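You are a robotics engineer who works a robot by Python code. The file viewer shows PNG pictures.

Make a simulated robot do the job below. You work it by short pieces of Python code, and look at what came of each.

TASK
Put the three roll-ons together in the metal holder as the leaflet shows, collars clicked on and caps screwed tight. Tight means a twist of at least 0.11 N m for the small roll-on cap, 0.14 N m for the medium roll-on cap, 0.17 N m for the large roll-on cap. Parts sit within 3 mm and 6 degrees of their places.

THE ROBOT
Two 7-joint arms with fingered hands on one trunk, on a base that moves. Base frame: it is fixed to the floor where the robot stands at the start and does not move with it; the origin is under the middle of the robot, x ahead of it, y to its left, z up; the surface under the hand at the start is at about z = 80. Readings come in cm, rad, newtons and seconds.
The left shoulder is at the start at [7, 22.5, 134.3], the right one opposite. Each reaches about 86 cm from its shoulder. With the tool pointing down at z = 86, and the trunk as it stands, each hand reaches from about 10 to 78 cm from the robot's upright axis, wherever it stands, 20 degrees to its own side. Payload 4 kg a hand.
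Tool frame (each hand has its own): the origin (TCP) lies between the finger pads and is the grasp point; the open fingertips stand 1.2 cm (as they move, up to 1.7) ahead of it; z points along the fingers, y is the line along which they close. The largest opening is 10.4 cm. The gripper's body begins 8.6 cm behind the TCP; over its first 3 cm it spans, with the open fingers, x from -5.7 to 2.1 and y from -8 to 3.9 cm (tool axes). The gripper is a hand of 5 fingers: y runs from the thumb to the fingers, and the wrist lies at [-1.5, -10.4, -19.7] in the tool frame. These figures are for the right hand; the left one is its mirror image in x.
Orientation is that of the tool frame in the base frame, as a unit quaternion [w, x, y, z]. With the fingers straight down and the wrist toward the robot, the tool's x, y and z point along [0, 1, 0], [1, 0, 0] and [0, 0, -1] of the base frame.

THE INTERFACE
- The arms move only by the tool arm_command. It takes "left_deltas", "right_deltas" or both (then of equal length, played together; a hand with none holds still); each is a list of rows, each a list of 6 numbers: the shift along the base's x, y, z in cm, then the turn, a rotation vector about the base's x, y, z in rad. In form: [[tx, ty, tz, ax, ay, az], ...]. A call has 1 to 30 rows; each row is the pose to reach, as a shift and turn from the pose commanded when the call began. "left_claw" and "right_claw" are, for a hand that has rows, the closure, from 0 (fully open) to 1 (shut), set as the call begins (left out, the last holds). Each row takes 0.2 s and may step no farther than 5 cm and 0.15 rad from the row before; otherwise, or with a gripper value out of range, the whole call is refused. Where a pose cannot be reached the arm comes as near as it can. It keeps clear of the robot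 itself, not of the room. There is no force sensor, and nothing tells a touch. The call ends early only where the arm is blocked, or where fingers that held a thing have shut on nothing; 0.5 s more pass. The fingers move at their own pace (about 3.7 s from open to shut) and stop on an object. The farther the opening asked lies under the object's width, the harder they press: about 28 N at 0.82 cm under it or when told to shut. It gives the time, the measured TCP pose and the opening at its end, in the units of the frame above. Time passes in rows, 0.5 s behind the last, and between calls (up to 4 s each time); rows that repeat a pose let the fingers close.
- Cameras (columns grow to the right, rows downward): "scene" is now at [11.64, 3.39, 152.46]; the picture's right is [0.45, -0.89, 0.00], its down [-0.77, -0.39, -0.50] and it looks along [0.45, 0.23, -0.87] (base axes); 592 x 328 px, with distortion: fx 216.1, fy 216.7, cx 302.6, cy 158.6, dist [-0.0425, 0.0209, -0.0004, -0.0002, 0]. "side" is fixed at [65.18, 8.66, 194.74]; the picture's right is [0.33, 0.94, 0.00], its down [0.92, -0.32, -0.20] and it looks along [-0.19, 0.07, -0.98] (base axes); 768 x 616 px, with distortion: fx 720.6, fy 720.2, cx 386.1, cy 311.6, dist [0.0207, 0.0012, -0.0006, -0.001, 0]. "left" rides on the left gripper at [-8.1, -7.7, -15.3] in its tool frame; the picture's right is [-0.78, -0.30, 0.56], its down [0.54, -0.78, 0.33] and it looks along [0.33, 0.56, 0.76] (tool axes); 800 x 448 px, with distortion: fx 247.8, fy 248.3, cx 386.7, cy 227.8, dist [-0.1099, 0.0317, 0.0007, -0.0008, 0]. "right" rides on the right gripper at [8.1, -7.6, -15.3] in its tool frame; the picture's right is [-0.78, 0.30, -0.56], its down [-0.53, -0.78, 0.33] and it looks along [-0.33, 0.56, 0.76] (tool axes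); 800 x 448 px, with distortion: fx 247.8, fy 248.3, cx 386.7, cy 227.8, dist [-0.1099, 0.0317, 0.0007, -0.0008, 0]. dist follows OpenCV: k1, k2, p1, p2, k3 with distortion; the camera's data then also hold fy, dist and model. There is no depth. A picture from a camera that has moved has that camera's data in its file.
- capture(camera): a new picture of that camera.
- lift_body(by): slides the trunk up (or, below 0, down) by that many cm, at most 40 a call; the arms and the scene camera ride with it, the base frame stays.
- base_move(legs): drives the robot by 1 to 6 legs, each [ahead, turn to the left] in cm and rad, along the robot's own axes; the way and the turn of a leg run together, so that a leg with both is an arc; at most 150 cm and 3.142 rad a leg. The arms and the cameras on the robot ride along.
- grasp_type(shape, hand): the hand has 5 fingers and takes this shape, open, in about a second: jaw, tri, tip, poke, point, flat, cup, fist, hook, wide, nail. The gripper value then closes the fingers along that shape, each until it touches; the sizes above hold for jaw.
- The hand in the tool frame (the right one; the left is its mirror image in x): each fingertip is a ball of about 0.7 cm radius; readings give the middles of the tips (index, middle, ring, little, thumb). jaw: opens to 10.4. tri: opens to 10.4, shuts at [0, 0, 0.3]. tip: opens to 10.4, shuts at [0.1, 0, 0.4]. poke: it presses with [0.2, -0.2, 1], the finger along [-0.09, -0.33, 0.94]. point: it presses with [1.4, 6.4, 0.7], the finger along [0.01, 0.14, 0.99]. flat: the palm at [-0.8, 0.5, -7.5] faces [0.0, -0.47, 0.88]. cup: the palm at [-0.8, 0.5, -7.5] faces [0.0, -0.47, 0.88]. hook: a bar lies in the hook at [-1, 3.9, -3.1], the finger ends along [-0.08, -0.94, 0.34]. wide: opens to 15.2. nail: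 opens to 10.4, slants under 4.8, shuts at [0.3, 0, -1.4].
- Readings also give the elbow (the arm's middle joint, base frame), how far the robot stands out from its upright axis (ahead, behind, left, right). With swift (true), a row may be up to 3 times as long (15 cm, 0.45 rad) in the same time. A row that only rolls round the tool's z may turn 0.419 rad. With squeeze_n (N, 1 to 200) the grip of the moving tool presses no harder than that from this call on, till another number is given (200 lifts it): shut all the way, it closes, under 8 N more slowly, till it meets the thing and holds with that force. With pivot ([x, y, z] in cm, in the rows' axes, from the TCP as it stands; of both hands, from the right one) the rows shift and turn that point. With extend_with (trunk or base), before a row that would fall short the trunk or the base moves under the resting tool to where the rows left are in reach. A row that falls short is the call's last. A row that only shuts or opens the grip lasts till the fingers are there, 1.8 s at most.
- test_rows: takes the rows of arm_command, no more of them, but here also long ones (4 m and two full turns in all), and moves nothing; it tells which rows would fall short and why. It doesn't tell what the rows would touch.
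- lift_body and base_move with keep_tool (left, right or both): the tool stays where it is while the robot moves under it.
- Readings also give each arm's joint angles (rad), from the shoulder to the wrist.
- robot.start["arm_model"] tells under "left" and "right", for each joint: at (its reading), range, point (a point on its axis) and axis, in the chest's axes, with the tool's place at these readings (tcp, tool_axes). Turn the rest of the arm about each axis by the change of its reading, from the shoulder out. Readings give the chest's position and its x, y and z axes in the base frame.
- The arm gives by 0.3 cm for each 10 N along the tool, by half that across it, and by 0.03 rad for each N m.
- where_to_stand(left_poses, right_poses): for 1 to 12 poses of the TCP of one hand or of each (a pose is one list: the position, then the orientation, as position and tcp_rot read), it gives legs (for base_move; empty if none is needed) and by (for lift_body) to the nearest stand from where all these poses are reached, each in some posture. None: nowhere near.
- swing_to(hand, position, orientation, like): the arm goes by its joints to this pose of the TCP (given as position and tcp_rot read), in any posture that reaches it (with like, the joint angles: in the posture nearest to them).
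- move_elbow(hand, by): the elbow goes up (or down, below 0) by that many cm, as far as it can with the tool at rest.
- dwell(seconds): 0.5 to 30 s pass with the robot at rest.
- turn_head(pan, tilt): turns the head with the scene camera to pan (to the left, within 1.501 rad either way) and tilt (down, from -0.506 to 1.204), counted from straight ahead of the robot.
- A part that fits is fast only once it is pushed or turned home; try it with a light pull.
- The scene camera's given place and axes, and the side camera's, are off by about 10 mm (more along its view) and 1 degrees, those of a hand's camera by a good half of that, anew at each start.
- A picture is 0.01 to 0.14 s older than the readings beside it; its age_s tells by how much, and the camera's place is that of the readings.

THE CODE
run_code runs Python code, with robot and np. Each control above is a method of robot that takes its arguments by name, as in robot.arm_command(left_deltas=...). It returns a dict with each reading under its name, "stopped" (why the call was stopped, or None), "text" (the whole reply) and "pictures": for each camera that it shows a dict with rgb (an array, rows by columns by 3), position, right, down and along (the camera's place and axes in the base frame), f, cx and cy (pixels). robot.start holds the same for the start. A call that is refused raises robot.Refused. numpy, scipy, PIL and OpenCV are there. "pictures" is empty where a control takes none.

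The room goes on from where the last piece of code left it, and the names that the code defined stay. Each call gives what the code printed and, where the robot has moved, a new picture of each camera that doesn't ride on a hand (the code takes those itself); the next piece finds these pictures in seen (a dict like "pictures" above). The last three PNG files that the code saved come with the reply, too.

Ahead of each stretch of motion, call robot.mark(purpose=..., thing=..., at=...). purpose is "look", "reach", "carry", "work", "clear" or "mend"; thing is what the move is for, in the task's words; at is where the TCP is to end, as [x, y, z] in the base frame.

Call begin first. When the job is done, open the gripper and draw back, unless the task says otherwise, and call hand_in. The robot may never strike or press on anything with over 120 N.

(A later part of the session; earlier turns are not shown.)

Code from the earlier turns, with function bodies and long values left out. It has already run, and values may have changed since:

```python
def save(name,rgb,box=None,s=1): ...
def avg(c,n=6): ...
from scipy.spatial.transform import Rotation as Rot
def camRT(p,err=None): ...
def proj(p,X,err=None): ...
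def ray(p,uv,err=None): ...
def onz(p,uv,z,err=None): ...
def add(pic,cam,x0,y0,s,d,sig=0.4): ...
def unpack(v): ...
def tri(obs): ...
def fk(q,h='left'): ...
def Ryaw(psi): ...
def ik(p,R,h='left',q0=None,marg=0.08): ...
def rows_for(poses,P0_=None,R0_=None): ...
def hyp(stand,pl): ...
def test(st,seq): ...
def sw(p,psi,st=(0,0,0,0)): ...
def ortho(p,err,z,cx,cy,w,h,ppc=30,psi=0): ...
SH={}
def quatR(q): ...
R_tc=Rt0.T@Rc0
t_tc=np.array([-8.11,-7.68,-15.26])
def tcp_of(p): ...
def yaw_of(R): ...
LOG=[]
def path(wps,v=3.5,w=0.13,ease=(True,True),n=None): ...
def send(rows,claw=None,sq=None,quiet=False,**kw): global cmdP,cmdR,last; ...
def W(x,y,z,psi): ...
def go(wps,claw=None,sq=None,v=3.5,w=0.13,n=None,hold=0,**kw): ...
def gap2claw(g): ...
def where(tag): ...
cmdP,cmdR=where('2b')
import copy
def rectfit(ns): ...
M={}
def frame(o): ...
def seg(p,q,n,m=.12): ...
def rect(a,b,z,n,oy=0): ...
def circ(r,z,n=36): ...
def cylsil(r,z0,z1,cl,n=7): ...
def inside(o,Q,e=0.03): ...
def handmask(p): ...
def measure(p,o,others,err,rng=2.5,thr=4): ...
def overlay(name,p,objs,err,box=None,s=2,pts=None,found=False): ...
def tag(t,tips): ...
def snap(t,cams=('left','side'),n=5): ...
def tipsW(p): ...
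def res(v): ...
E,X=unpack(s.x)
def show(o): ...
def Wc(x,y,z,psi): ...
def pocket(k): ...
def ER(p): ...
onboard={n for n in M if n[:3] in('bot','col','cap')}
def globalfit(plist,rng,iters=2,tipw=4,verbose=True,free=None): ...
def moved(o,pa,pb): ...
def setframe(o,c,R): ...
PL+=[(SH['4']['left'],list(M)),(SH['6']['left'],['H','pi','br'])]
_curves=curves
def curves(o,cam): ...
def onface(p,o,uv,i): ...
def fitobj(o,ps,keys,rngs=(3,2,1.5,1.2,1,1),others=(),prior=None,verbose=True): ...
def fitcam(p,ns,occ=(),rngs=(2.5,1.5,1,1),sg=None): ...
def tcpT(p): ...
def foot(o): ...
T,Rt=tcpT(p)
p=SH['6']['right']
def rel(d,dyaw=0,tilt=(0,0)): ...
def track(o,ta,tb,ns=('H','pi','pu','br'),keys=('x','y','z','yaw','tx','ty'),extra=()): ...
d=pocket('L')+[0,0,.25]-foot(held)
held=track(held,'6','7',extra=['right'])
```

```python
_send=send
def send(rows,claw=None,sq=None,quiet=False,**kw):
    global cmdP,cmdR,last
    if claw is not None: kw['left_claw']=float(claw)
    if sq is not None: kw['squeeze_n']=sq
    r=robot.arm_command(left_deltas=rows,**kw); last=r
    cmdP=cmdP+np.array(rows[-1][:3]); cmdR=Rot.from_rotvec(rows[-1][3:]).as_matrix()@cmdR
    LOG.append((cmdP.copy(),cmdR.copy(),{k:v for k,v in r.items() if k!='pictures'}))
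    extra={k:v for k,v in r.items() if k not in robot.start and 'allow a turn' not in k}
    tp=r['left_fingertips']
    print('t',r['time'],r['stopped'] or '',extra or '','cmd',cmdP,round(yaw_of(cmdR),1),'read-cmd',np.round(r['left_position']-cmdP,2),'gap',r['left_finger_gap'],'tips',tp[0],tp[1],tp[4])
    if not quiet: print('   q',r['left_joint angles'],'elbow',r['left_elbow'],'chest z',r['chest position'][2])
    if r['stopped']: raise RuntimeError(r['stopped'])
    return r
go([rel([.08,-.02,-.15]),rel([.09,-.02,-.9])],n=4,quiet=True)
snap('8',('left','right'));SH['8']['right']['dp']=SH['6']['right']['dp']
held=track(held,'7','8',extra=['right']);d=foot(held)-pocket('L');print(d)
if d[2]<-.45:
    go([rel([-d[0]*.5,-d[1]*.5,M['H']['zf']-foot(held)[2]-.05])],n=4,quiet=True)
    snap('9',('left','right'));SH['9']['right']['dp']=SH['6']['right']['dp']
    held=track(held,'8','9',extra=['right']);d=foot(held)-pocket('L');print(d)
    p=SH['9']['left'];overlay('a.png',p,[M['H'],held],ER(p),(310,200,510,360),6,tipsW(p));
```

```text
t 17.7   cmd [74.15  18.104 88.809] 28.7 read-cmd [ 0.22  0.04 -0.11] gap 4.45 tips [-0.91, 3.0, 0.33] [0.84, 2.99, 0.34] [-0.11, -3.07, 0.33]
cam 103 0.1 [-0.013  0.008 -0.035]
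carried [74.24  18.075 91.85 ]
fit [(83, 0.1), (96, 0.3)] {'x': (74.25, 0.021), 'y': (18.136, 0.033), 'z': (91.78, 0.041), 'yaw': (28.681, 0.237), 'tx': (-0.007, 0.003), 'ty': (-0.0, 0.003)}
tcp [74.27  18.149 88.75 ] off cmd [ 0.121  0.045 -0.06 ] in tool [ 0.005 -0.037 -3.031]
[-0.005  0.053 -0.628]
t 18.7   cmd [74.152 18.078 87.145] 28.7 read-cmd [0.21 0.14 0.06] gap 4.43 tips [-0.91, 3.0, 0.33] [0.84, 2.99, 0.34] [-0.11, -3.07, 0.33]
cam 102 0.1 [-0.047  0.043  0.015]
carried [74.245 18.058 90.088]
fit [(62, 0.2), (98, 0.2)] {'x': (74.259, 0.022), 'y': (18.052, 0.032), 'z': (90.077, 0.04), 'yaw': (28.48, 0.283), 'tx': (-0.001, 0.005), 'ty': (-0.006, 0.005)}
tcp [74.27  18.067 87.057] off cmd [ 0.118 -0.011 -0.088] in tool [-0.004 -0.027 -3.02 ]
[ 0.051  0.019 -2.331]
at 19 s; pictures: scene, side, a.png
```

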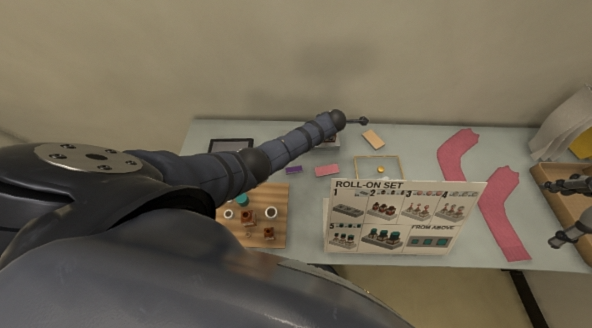

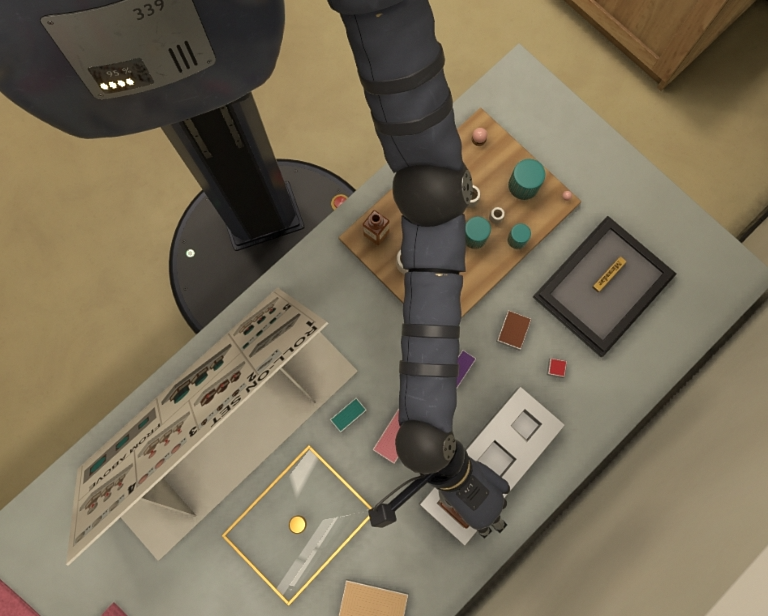

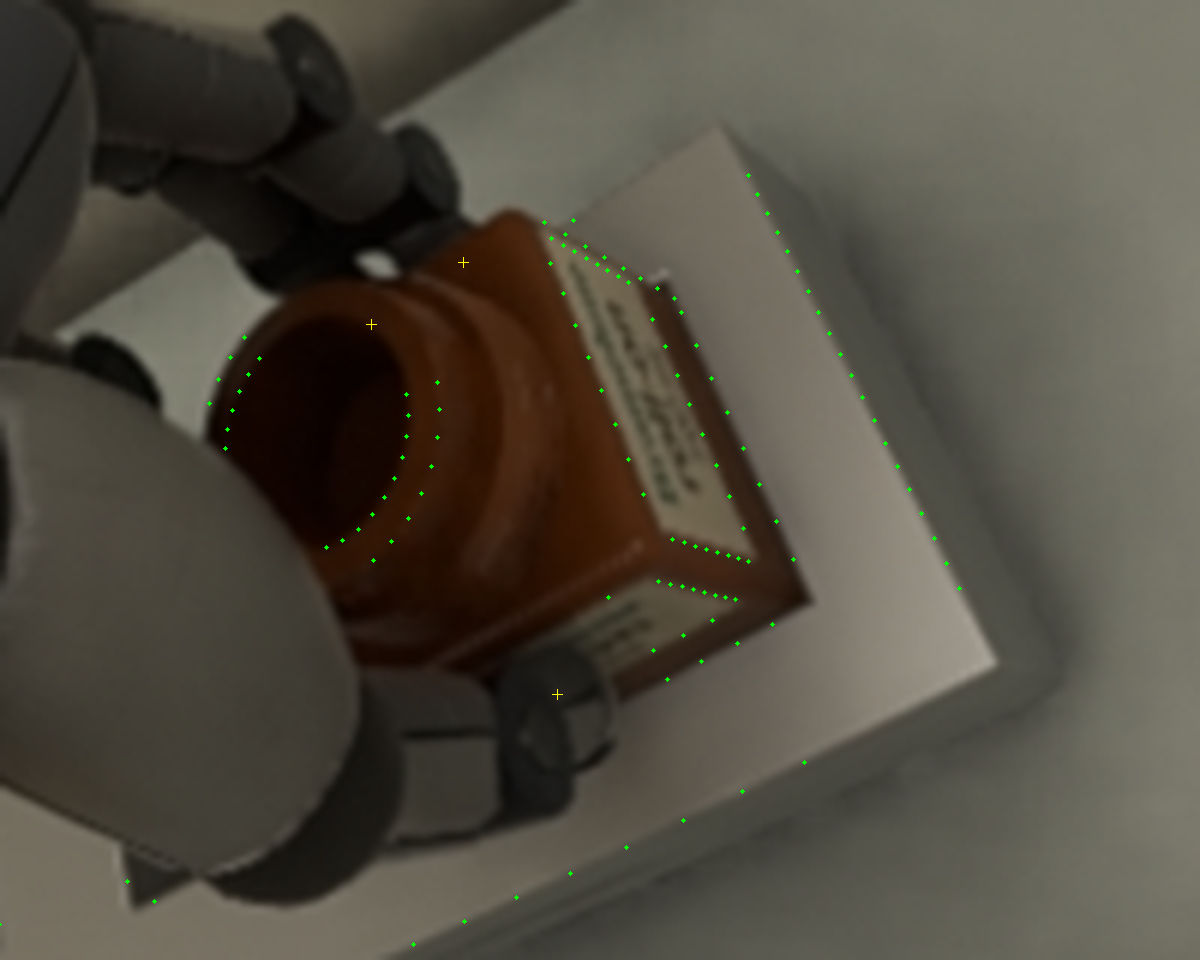

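```python
robot.mark(purpose='clear',thing='large roll-on bottle',at=[74,18.3,93])
send([[0,0,-.1,0,0,0]],claw=gap2claw(6.4),quiet=True)
snap('10',('left','right'));SH['10']['right']['dp']=SH['6']['right']['dp']
M0=copy.deepcopy(M)
held=track(held,'9','10',extra=['right']);print(foot(held)-pocket('L'));M['botL']=held;onboard.discard('botL')
o=M['botM'];off=np.array([-.17,.05,0])
robot.mark(purpose='reach',thing='medium roll-on bottle',at=[o['x'],o['y'],86.1])
x,y=o['x']+.05,o['y']+.03
rows=path([W(74.1,18.15,92,29),W(67,21,95,30),W(36,28.8,95,34),Wc(x,y,91.5,34),Wc(x,y,86.1,34)],v=3.2)
t=robot.test_rows(left_deltas=rows)['text'];print(len(rows),t[:100])
assert t.startswith('every')
send(rows)
snap('11');p=SH['11']['left'];fitcam(p,[n for n in M if n!='botL'])
def intool(o,p):
    T,Rt=tcpT(p);return (frame(o)[0]-T)@Rt
print(tcpT(p)[0]-cmdP,intool(o,p))
overlay('a.png',p,list(M.values()),ER(p),(270,100,700,448),3.5,tipsW(p));
```

```text
t 19.4   cmd [74.152 18.078 87.045] 28.7 read-cmd [ 0.24 -0.13 -0.15] gap 5.04 tips [-0.87, 3.28, 0.31] [0.92, 3.3, 0.34] [-0.13, -3.41, 0.36]
cam 101 0.1 [-0.019 -0.025  0.014]
carried [74.255 17.974 89.982]
fit [(63, 0.2), (86, 0.2)] {'x': (74.236, 0.021), 'y': (17.997, 0.033), 'z': (89.956, 0.042), 'yaw': (28.389, 0.292), 'tx': (0.007, 0.005), 'ty': (-0.008, 0.005)}
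tcp [74.271 17.989 86.962] off cmd [ 0.119 -0.089 -0.083] in tool [ 0.025 -0.033 -2.994]
[ 0.044  0.03  -2.451]
21 every row is in reach
left fingertips at the last pose, as now bent (base frame): [[34.2, 30.4, 85.7
t 24.2   cmd [30.338 29.02  86.1  ] 34.0 read-cmd [0.2  0.02 0.17] gap 6.49 tips [-0.94, 3.91, 0.47] [0.89, 3.87, 0.36] [-0.09, -4.06, 0.34]
   q [-0.756, 0.654, -0.429, 2.093, -0.593, -1.075, 1.634] elbow [0.14, 41.83, 120.69] chest z 141.25
cam 534 0.25 [-0.062 -0.063  0.047]
[0.107 0.038 0.233] [ 0.175 -0.277 -2.902]
at 24 s; pictures: scene, side, a.png
```

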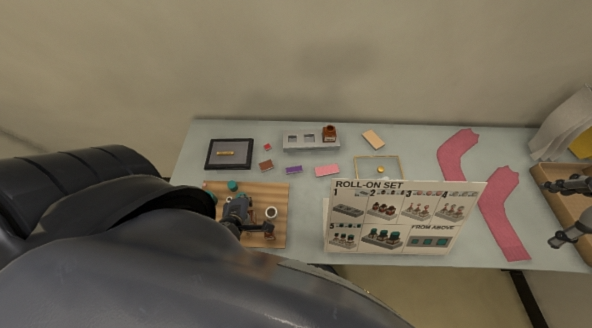

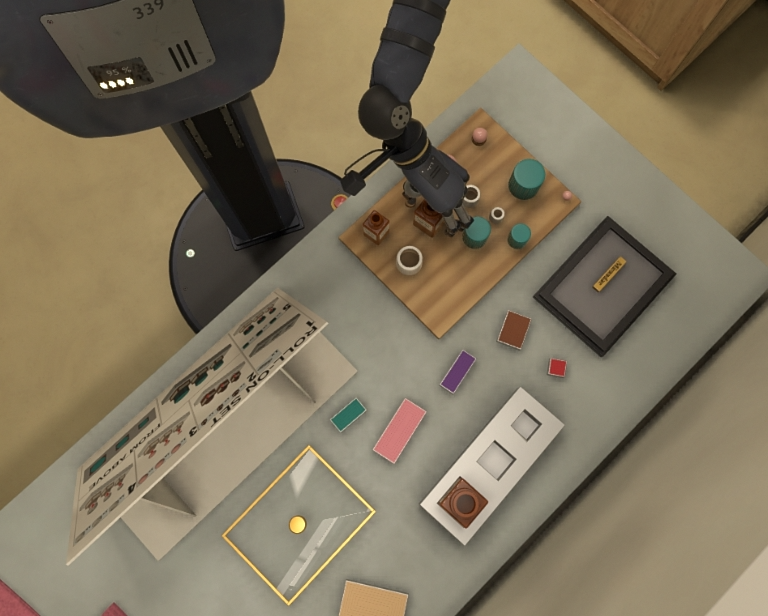

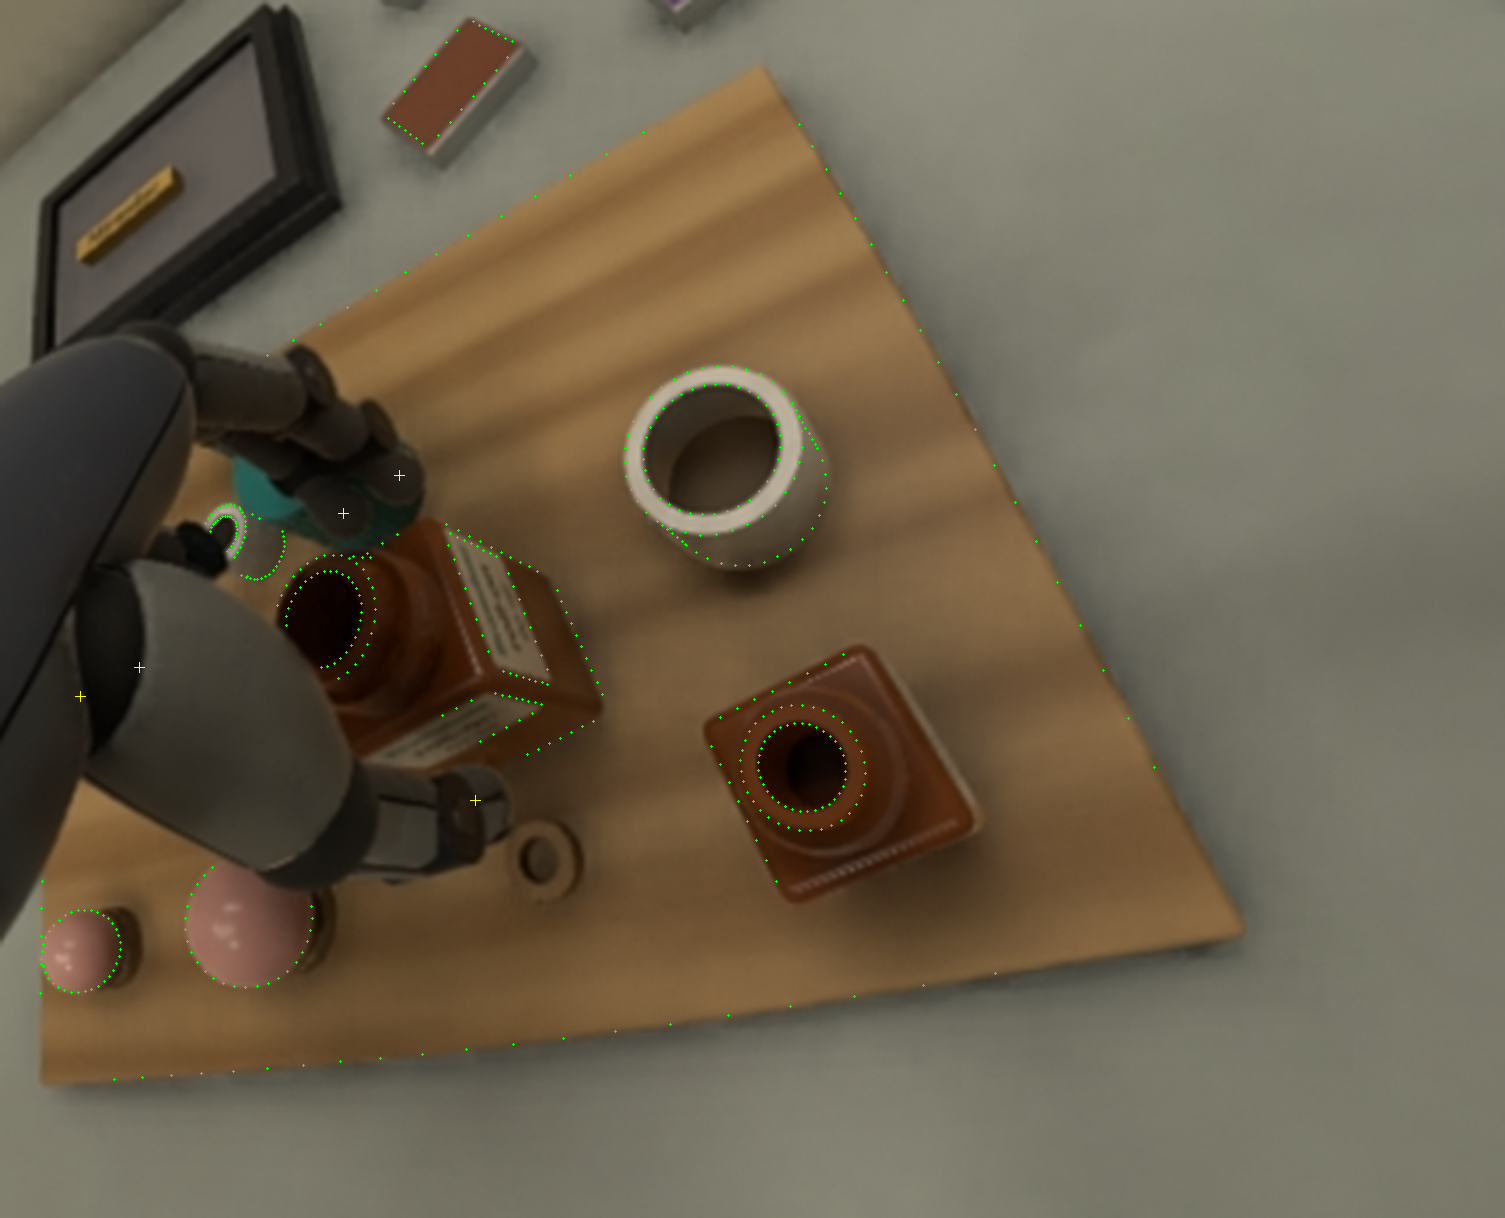

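```python
PL.append((SH['11']['left'],[n for n in M if n!='botL']))
def grip(o,p,zt,sq,want=(-.05,-.08),nrows=4):
    T,Rt=tcpT(p);q=intool(o,p);d=Rt@(q-np.r_[want,zt])
    rows=[list(np.r_[d*s,0,0,0]) for s in [.6]+[1]*(nrows-1)]
    return send(rows,claw=1,sq=sq,quiet=True)
grip(M['botM'],SH['11']['left'],-3.1,15)
snap('12');p=SH['12']['left'];fitcam(p,[n for n in M if n not in('botL','botM')])
held=fitobj(M['botM'],[p],['x','y','z','yaw','tx','ty'],prior=dict(z=.03,tx=.015,ty=.015));print(intool(held,p))
overlay('a.png',p,[held],ER(p),(310,200,510,360),6,tipsW(p));
```

```text
t 25.5   cmd [30.049 29.096 85.902] 34.0 read-cmd [0.28 0.11 0.15] gap 3.69 tips [-0.87, 2.44, 0.31] [0.99, 2.35, 0.48] [0.0, -2.95, 0.26]
cam 426 0.25 [-0.021 -0.017  0.003]
fit [(73, 0.3)] {'x': (30.06, 0.022), 'y': (28.933, 0.028), 'z': (89.234, 0.029), 'yaw': (34.376, 0.438), 'tx': (0.011, 0.005), 'ty': (0.006, 0.005)}
[-0.072 -0.216 -3.135]
at 25 s; pictures: scene, side, a.png
```

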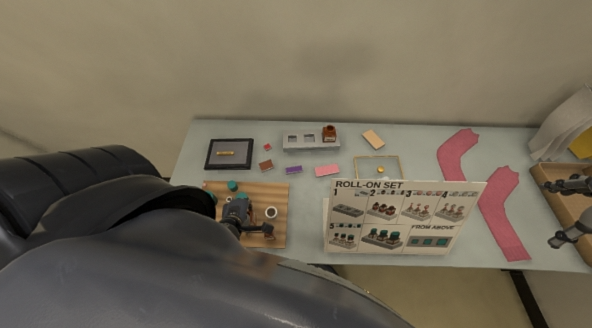

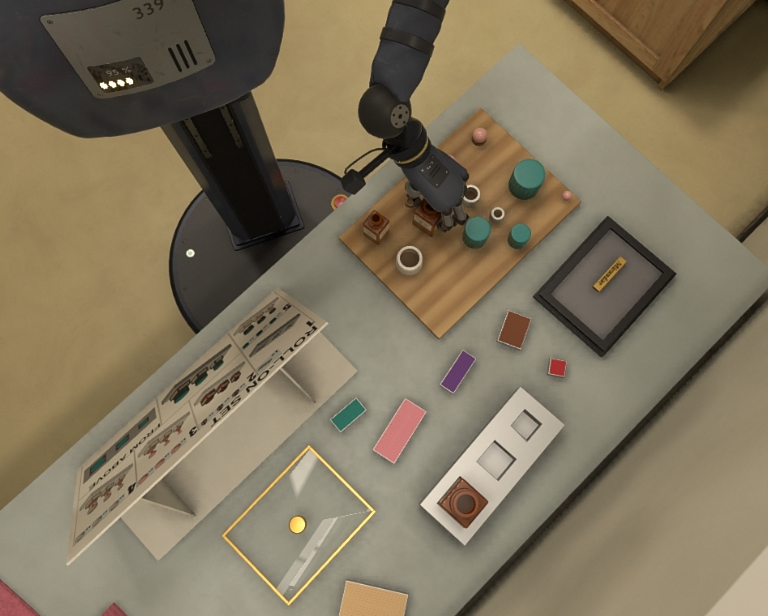

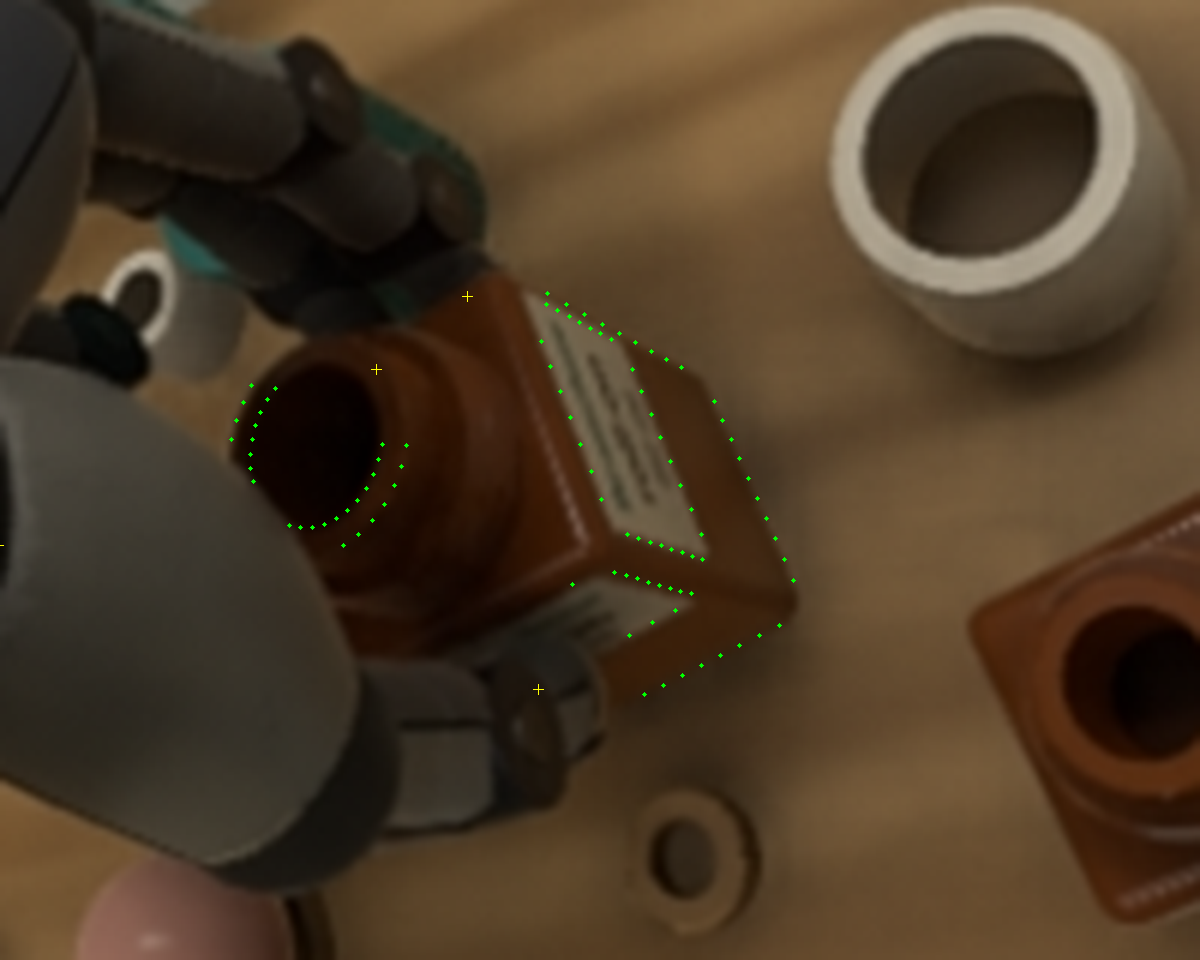

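```python
OFFH=np.array([.1,0,-.08])
def aim(o,p,target,psi,pt=foot):
    """commanded TCP that puts the held thing's point on target"""
    T,Rt=tcpT(p);q=(pt(o)-T)@Rt
    return np.array(target)-Ryaw(psi)@q-OFFH
psi=M['H']['yaw']-(held['yaw']-yaw_of(tcpT(p)[1]));g=aim(held,p,pocket('M')+[0,0,.5],psi);print(psi,g)
robot.mark(purpose='carry',thing='medium roll-on bottle',at=[g[0],g[1],g[2]-3])
def run(wps,v=3.2,w=.13,**kw):
    rows=path(wps,v,w);t=robot.test_rows(left_deltas=rows)['text']
    assert t.startswith('every'),t
    return send(rows,**kw)
run([rel([.1,0,4]),W(37,28.8,93,33),W(64,26,93.5,psi),W(g[0],g[1],g[2]+2,psi),W(*g,psi)])
def snapH(t,cams=('left','right')):
    snap(t,cams);SH[t]['right']['dp']=SH['6']['right']['dp'];return SH[t]['left']
p=snapH('13');held=track(held,'12','13');print(foot(held)-pocket('M'))
overlay('a.png',p,[M['H'],M['botL'],held],ER(p),(280,160,680,448),3.5,tipsW(p));
```

```text
28.86689627775277 [70.379 25.287 89.468]
t 29.5   cmd [70.379 25.287 89.468] 28.9 read-cmd [ 0.19 -0.08 -0.02] gap 3.55 tips [-0.87, 2.44, 0.31] [0.92, 2.4, 0.39] [0.08, -2.77, 0.34]
   q [0.429, 0.319, -0.538, 1.25, -0.061, -1.115, 1.021] elbow [31.69, 31.68, 113.45] chest z 141.25
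cam 99 0.2 [-0.06  -0.035  0.041]
carried [70.329 25.146 92.542]
fit [(76, 0.2)] {'x': (70.342, 0.027), 'y': (25.226, 0.05), 'z': (92.55, 0.065), 'yaw': (27.766, 0.464), 'tx': (0.0, 0.005), 'ty': (0.006, 0.004)}
tcp [70.466 25.306 89.405] off cmd [ 0.088  0.02  -0.063] in tool [-0.008 -0.169 -3.144]
[0.017 0.029 0.526]
at 30 s; pictures: scene, side, a.png
```

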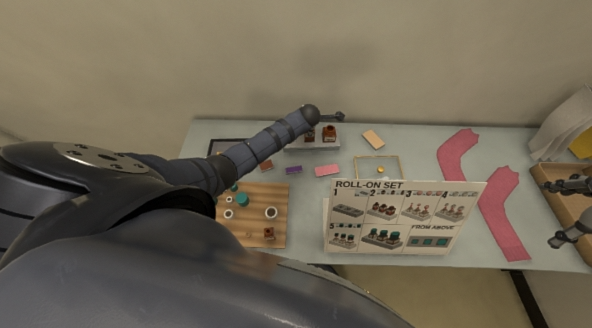

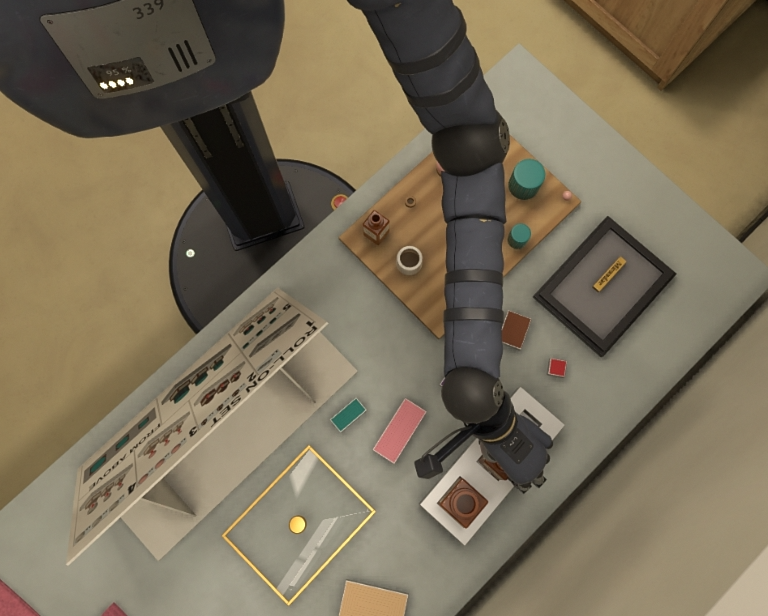

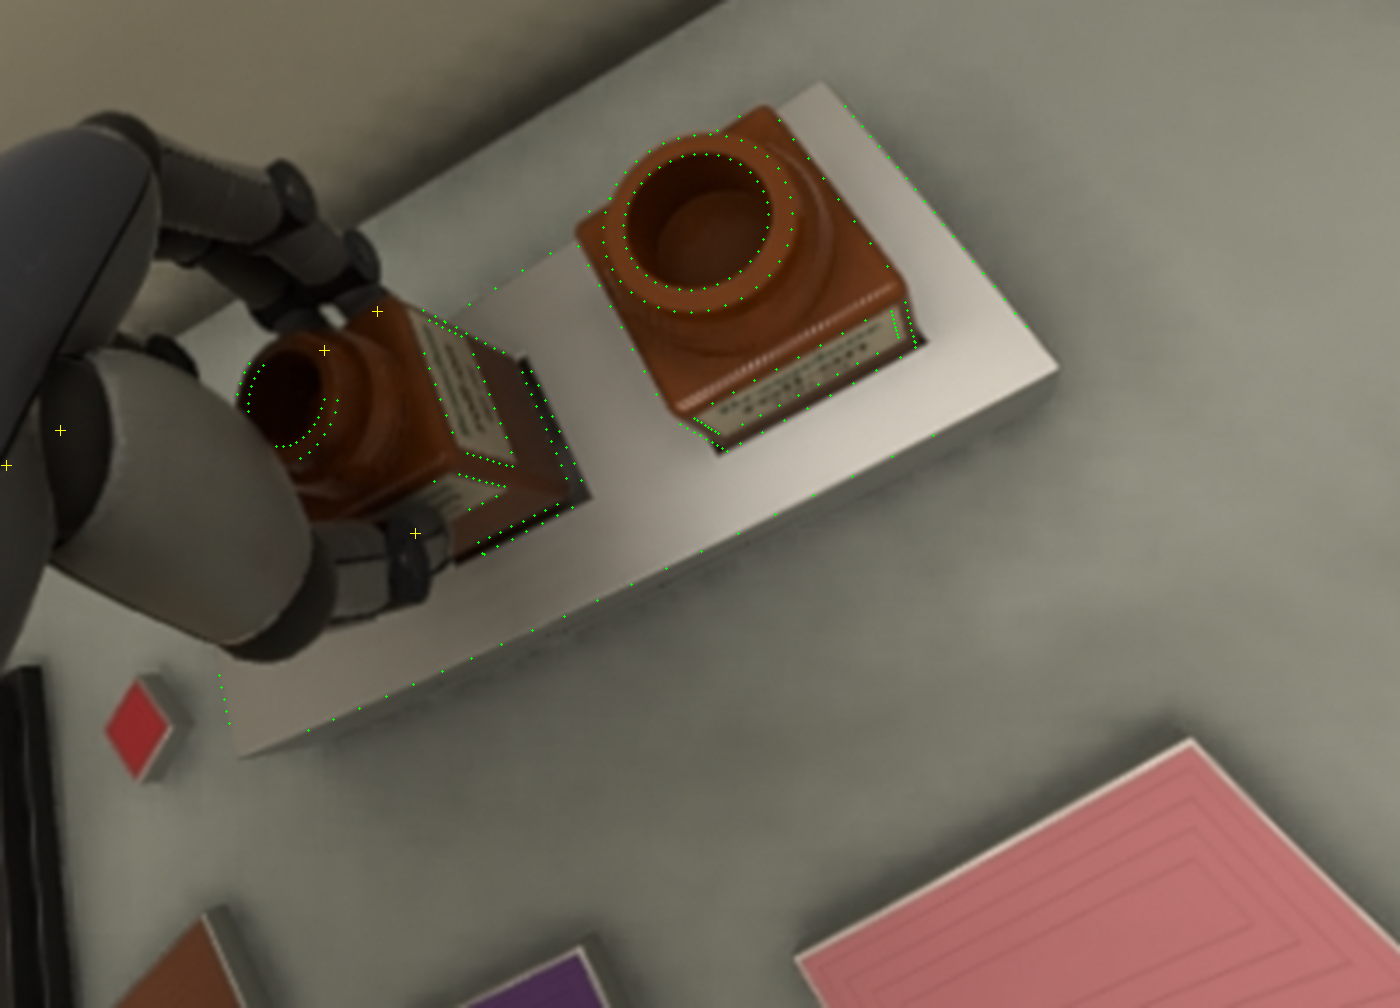

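```python
M['botL']=fitobj(dict(M['botL'],tx=0.,ty=0.),[SH['13']['left'],SH['13']['right'],SH['12']['side']],['x','y','z','yaw'],rngs=(1.5,1,1),others=[M['H']]);print(foot(M['botL'])-pocket('L'))
zf=foot(M['botL'])[2]
go([rel([-.02,-.03,-.4],.8),rel([-.02,-.03,zf-foot(held)[2]+.03],.8)],v=.7,quiet=True)
p=snapH('14');held=track(held,'13','14',ns=('H','pi','botL'));print(foot(held)-pocket('M'))
overlay('a.png',p,[M['H'],M['botL'],held],ER(p),(280,160,680,448),3,tipsW(p));
```

```text
fit [(115, 0.2), (138, 0.3), (88, 0.2)] {'x': (74.235, 0.007), 'y': (17.951, 0.009), 'z': (89.982, 0.018), 'yaw': (28.429, 0.259)}
[-0.022 -0.073 -2.426]
t 31.1   cmd [70.359 25.257 86.546] 29.7 read-cmd [0.24 0.18 0.09] gap 3.56 tips [-0.87, 2.44, 0.31] [0.92, 2.4, 0.39] [0.08, -2.77, 0.34]
cam 171 0.3 [-0.11  -0.052 -0.016]
carried [70.396 25.348 89.674]
fit [(51, 0.2)] {'x': (70.373, 0.028), 'y': (25.366, 0.053), 'z': (89.672, 0.067), 'yaw': (27.765, 0.534), 'tx': (-0.006, 0.008), 'ty': (0.001, 0.006)}
tcp [70.525 25.43  86.529] off cmd [ 0.166  0.174 -0.017] in tool [ 0.019 -0.182 -3.142]
[ 0.088  0.115 -2.352]
at 31 s; pictures: scene, side, a.png
```

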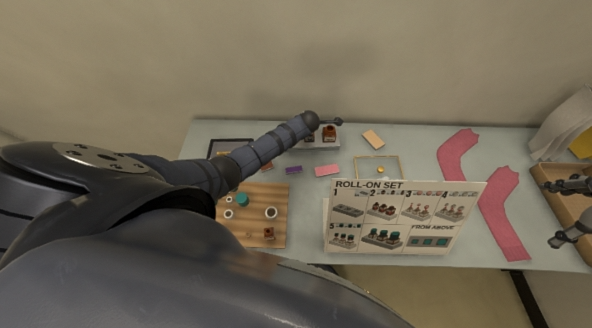

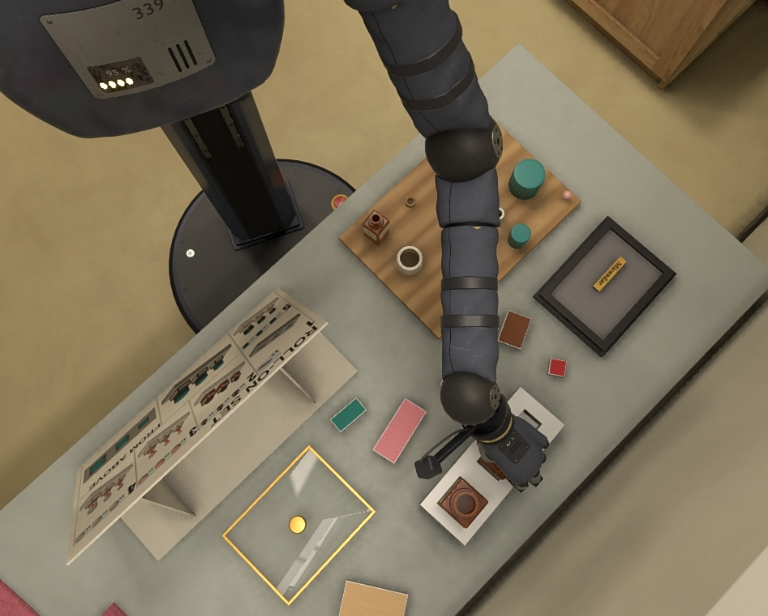

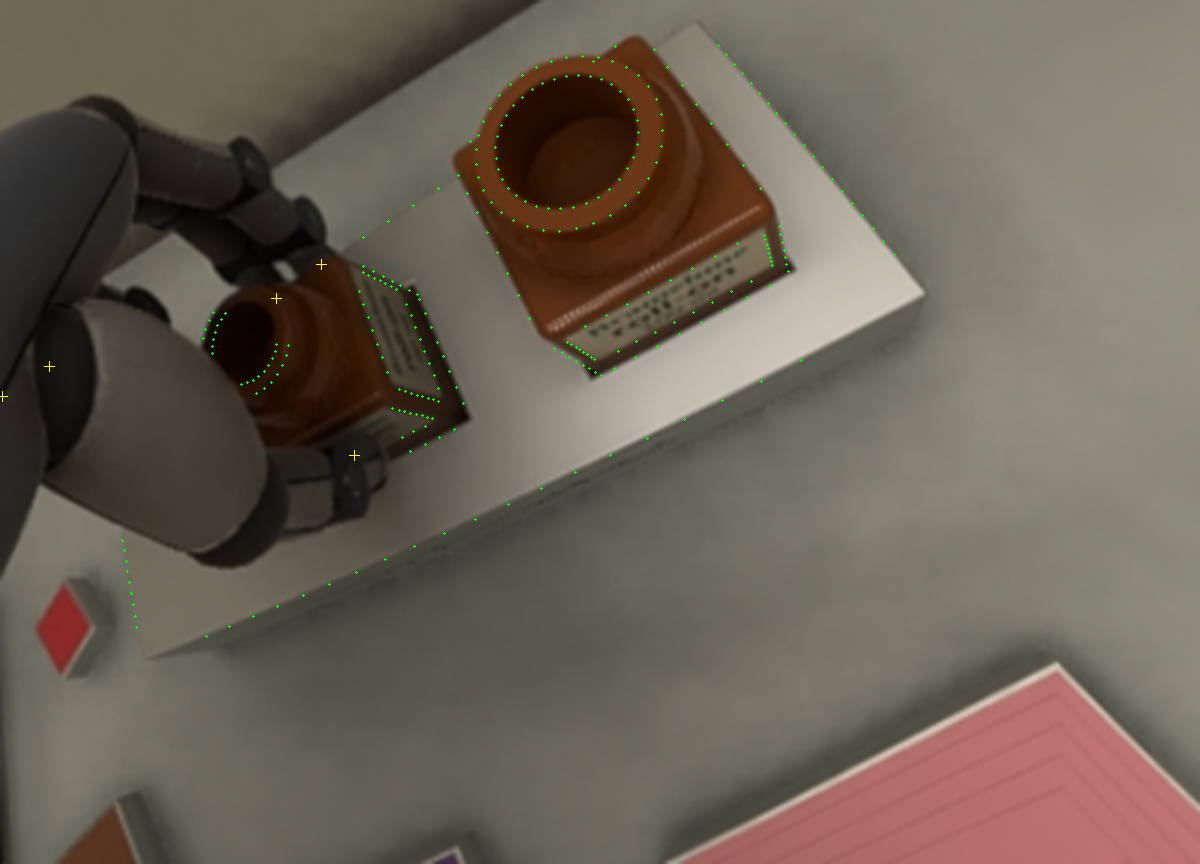

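```python
robot.mark(purpose='clear',thing='medium roll-on bottle',at=[70.3,25.3,92])
send([[0]*6],claw=gap2claw(5.5),quiet=True)
M['botM']=dict(held,tx=0.,ty=0.);onboard.discard('botM')
o=M['botS'];off=np.array([.12,.04,.15])
robot.mark(purpose='reach',thing='small roll-on bottle',at=[o['x'],o['y'],85.5])
x,y=o['x']+.08,o['y']+.06
run([rel([0,0,4.5]),W(64,26,94,30),W(48,25.5,94,32),W(34,21.5,93.5,34),Wc(x,y,90.5,34),Wc(x,y,85.5,34)])
snap('15');p=SH['15']['left'];BOARD=lambda *ex:[n for n in ['board','pu','br','pi','balL','balM']+sorted(onboard) if n not in ex and M[n]['x']<62]
fitcam(p,BOARD());print(tcpT(p)[0]-cmdP,intool(o,p))
M['botS']=fitobj(o,[p,SH['0']['left'],SH['0']['side'],SH['11']['left'],SH['0']['right']],['x','y','yaw','w','lw','lt','lb','ro','ri'],rngs=(2,1.5,1,1))
overlay('a.png',p,list(M.values()),ER(p),(270,130,600,400),4.5,tipsW(p));
```

```text
t 32.6   cmd [70.359 25.257 86.546] 29.7 read-cmd [0.25 0.16 0.08] gap 5.43 tips [-0.92, 3.38, 0.46] [0.96, 3.52, 0.47] [0.03, -3.43, 0.28]
t 37.1   cmd [28.957 20.027 85.35 ] 34.0 read-cmd [ 0.14 -0.04 -0.12] gap 5.43 tips [-0.92, 3.38, 0.46] [0.96, 3.52, 0.47] [0.03, -3.43, 0.28]
   q [-0.625, 0.511, -0.703, 2.035, -0.763, -1.244, 1.682] elbow [0.95, 37.46, 116.36] chest z 141.34
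cam 238 0.3 [-0.031  0.031  0.031]
[ 0.157 -0.07  -0.153] [ 0.086 -0.062 -3.434]
fit [(100, 0.3), (156, 0.2), (147, 0.2), (82, 0.3), (77, 0.3)] {'x': (29.007, 0.004), 'y': (20.004, 0.004), 'yaw': (34.393, 0.246), 'w': (3.152, 0.014), 'lw': (1.188, 0.015), 'lt': (2.634, 0.036), 'lb': (5.382, 0.043), 'ro': (0.858, 0.006), 'ri': (0.62, 0.004)}
at 37 s; pictures: scene, side, a.png
```

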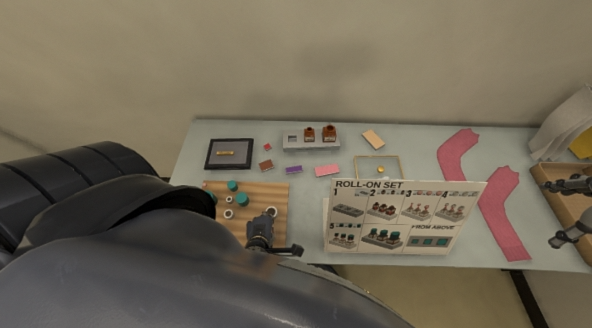

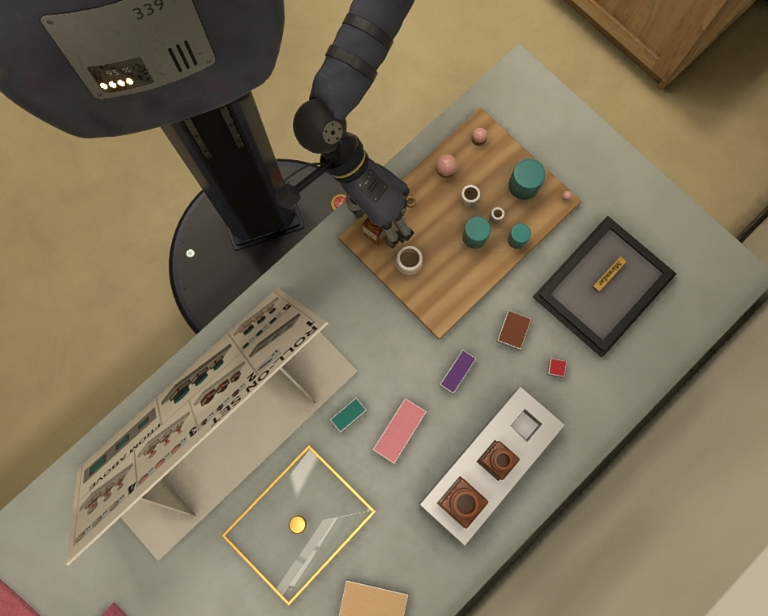

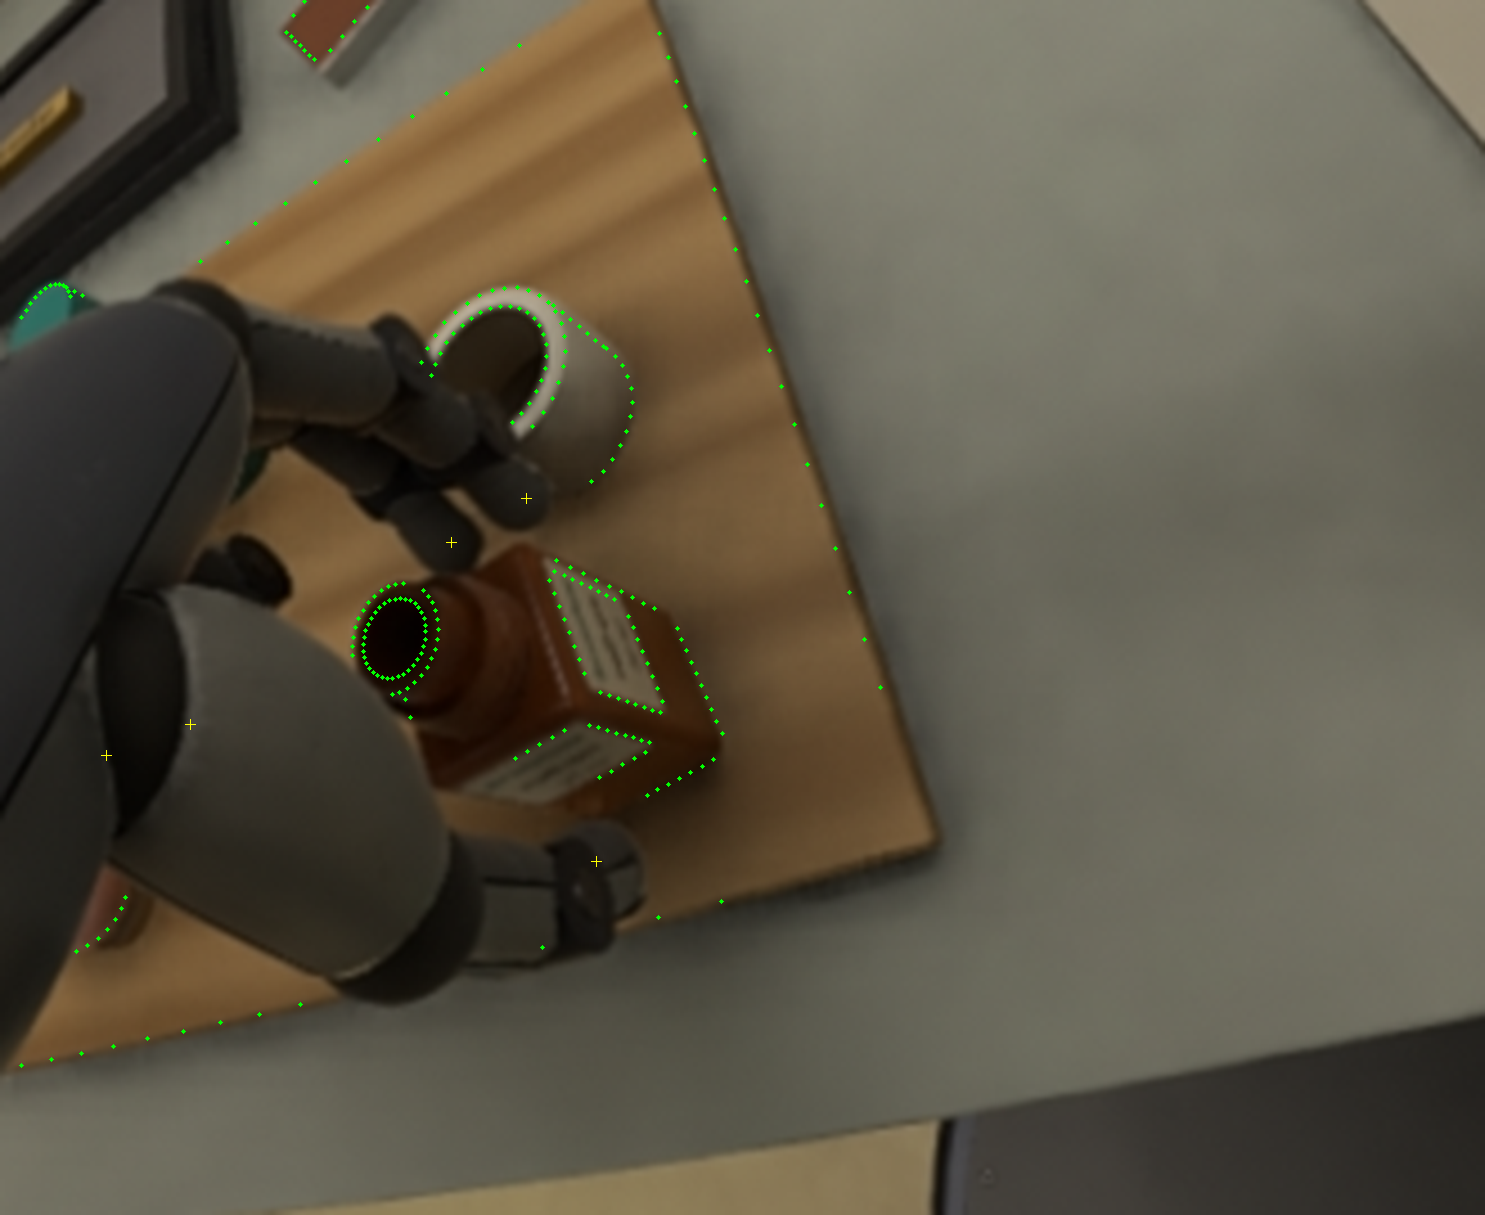

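```python
send([[0]*6],claw=1,sq=15,quiet=True)
snap('16');p=SH['16']['left'];fitcam(p,BOARD('botS'))
held=fitobj(M['botS'],[p],['x','y','z','yaw','tx','ty'],prior=dict(z=.03,tx=.015,ty=.015));print(intool(held,p))
assert 2.4<last['left_finger_gap']<3.3
psi=M['H']['yaw']-(held['yaw']-yaw_of(tcpT(p)[1]));g=aim(held,p,pocket('S')+[0,0,.5],psi);print(psi,g)
robot.mark(purpose='carry',thing='small roll-on bottle',at=[g[0],g[1],g[2]-3])
run([rel([.1,0,4]),W(35,22.5,92,33),W(61,30.5,92.5,psi),W(g[0],g[1],g[2]+2,psi),W(*g,psi)])
p=snapH('17');held=track(held,'16','17',ns=('H','pi','pu','botL'));print(foot(held)-pocket('S'))
M['botM']=fitobj(M['botM'],[p,SH['16']['side']],['x','y','z','yaw'],rngs=(2.5,1.5,1,1),others=[M['H']]);print(foot(M['botM'])-pocket('M'))
overlay('a.png',p,[M['H'],M['botL'],M['botM'],held],ER(p),(280,100,720,448),3.3,tipsW(p));
```

```text
t 39.0   cmd [28.957 20.027 85.35 ] 34.0 read-cmd [ 0.12 -0.01 -0.13] gap 2.72 tips [-0.91, 1.91, 0.42] [0.84, 1.84, 0.4] [-0.06, -2.33, 0.26]
cam 177 0.2 [-0.039  0.045  0.028]
fit [(53, 0.2)] {'x': (28.913, 0.019), 'y': (19.956, 0.035), 'z': (88.633, 0.03), 'yaw': (35.253, 0.651), 'tx': (0.01, 0.006), 'ty': (0.005, 0.005)}
[ 0.042 -0.163 -3.443]
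27.666499955160074 [66.899 31.42  88.557]
t 42.9   cmd [66.899 31.42  88.557] 27.7 read-cmd [ 0.02  0.32 -0.06] gap 2.69 tips [-0.91, 1.91, 0.42] [0.84, 1.84, 0.4] [-0.17, -2.24, 0.32]
   q [0.316, 0.485, -0.51, 1.365, 0.04, -1.042, 0.998] elbow [27.8, 37.17, 113.54] chest z 141.34
cam 243 0.2 [-0.098  0.011 -0.005]
carried [66.771 31.523 91.974]
fit [(56, 0.2)] {'x': (66.748, 0.023), 'y': (31.46, 0.066), 'z': (91.993, 0.082), 'yaw': (30.253, 0.579), 'tx': (0.006, 0.007), 'ty': (0.004, 0.004)}
tcp [66.936 31.554 88.532] off cmd [ 0.037  0.135 -0.025] in tool [ 0.    -0.216 -3.461]
[-0.061  0.016  0.573]
fit [(126, 0.2), (83, 0.2)] {'x': (70.301, 0.012), 'y': (25.258, 0.012), 'z': (89.59, 0.034), 'yaw': (28.85, 0.367)}
[ 0.028  0.06  -2.434]
at 43 s; pictures: scene, side, a.png
```

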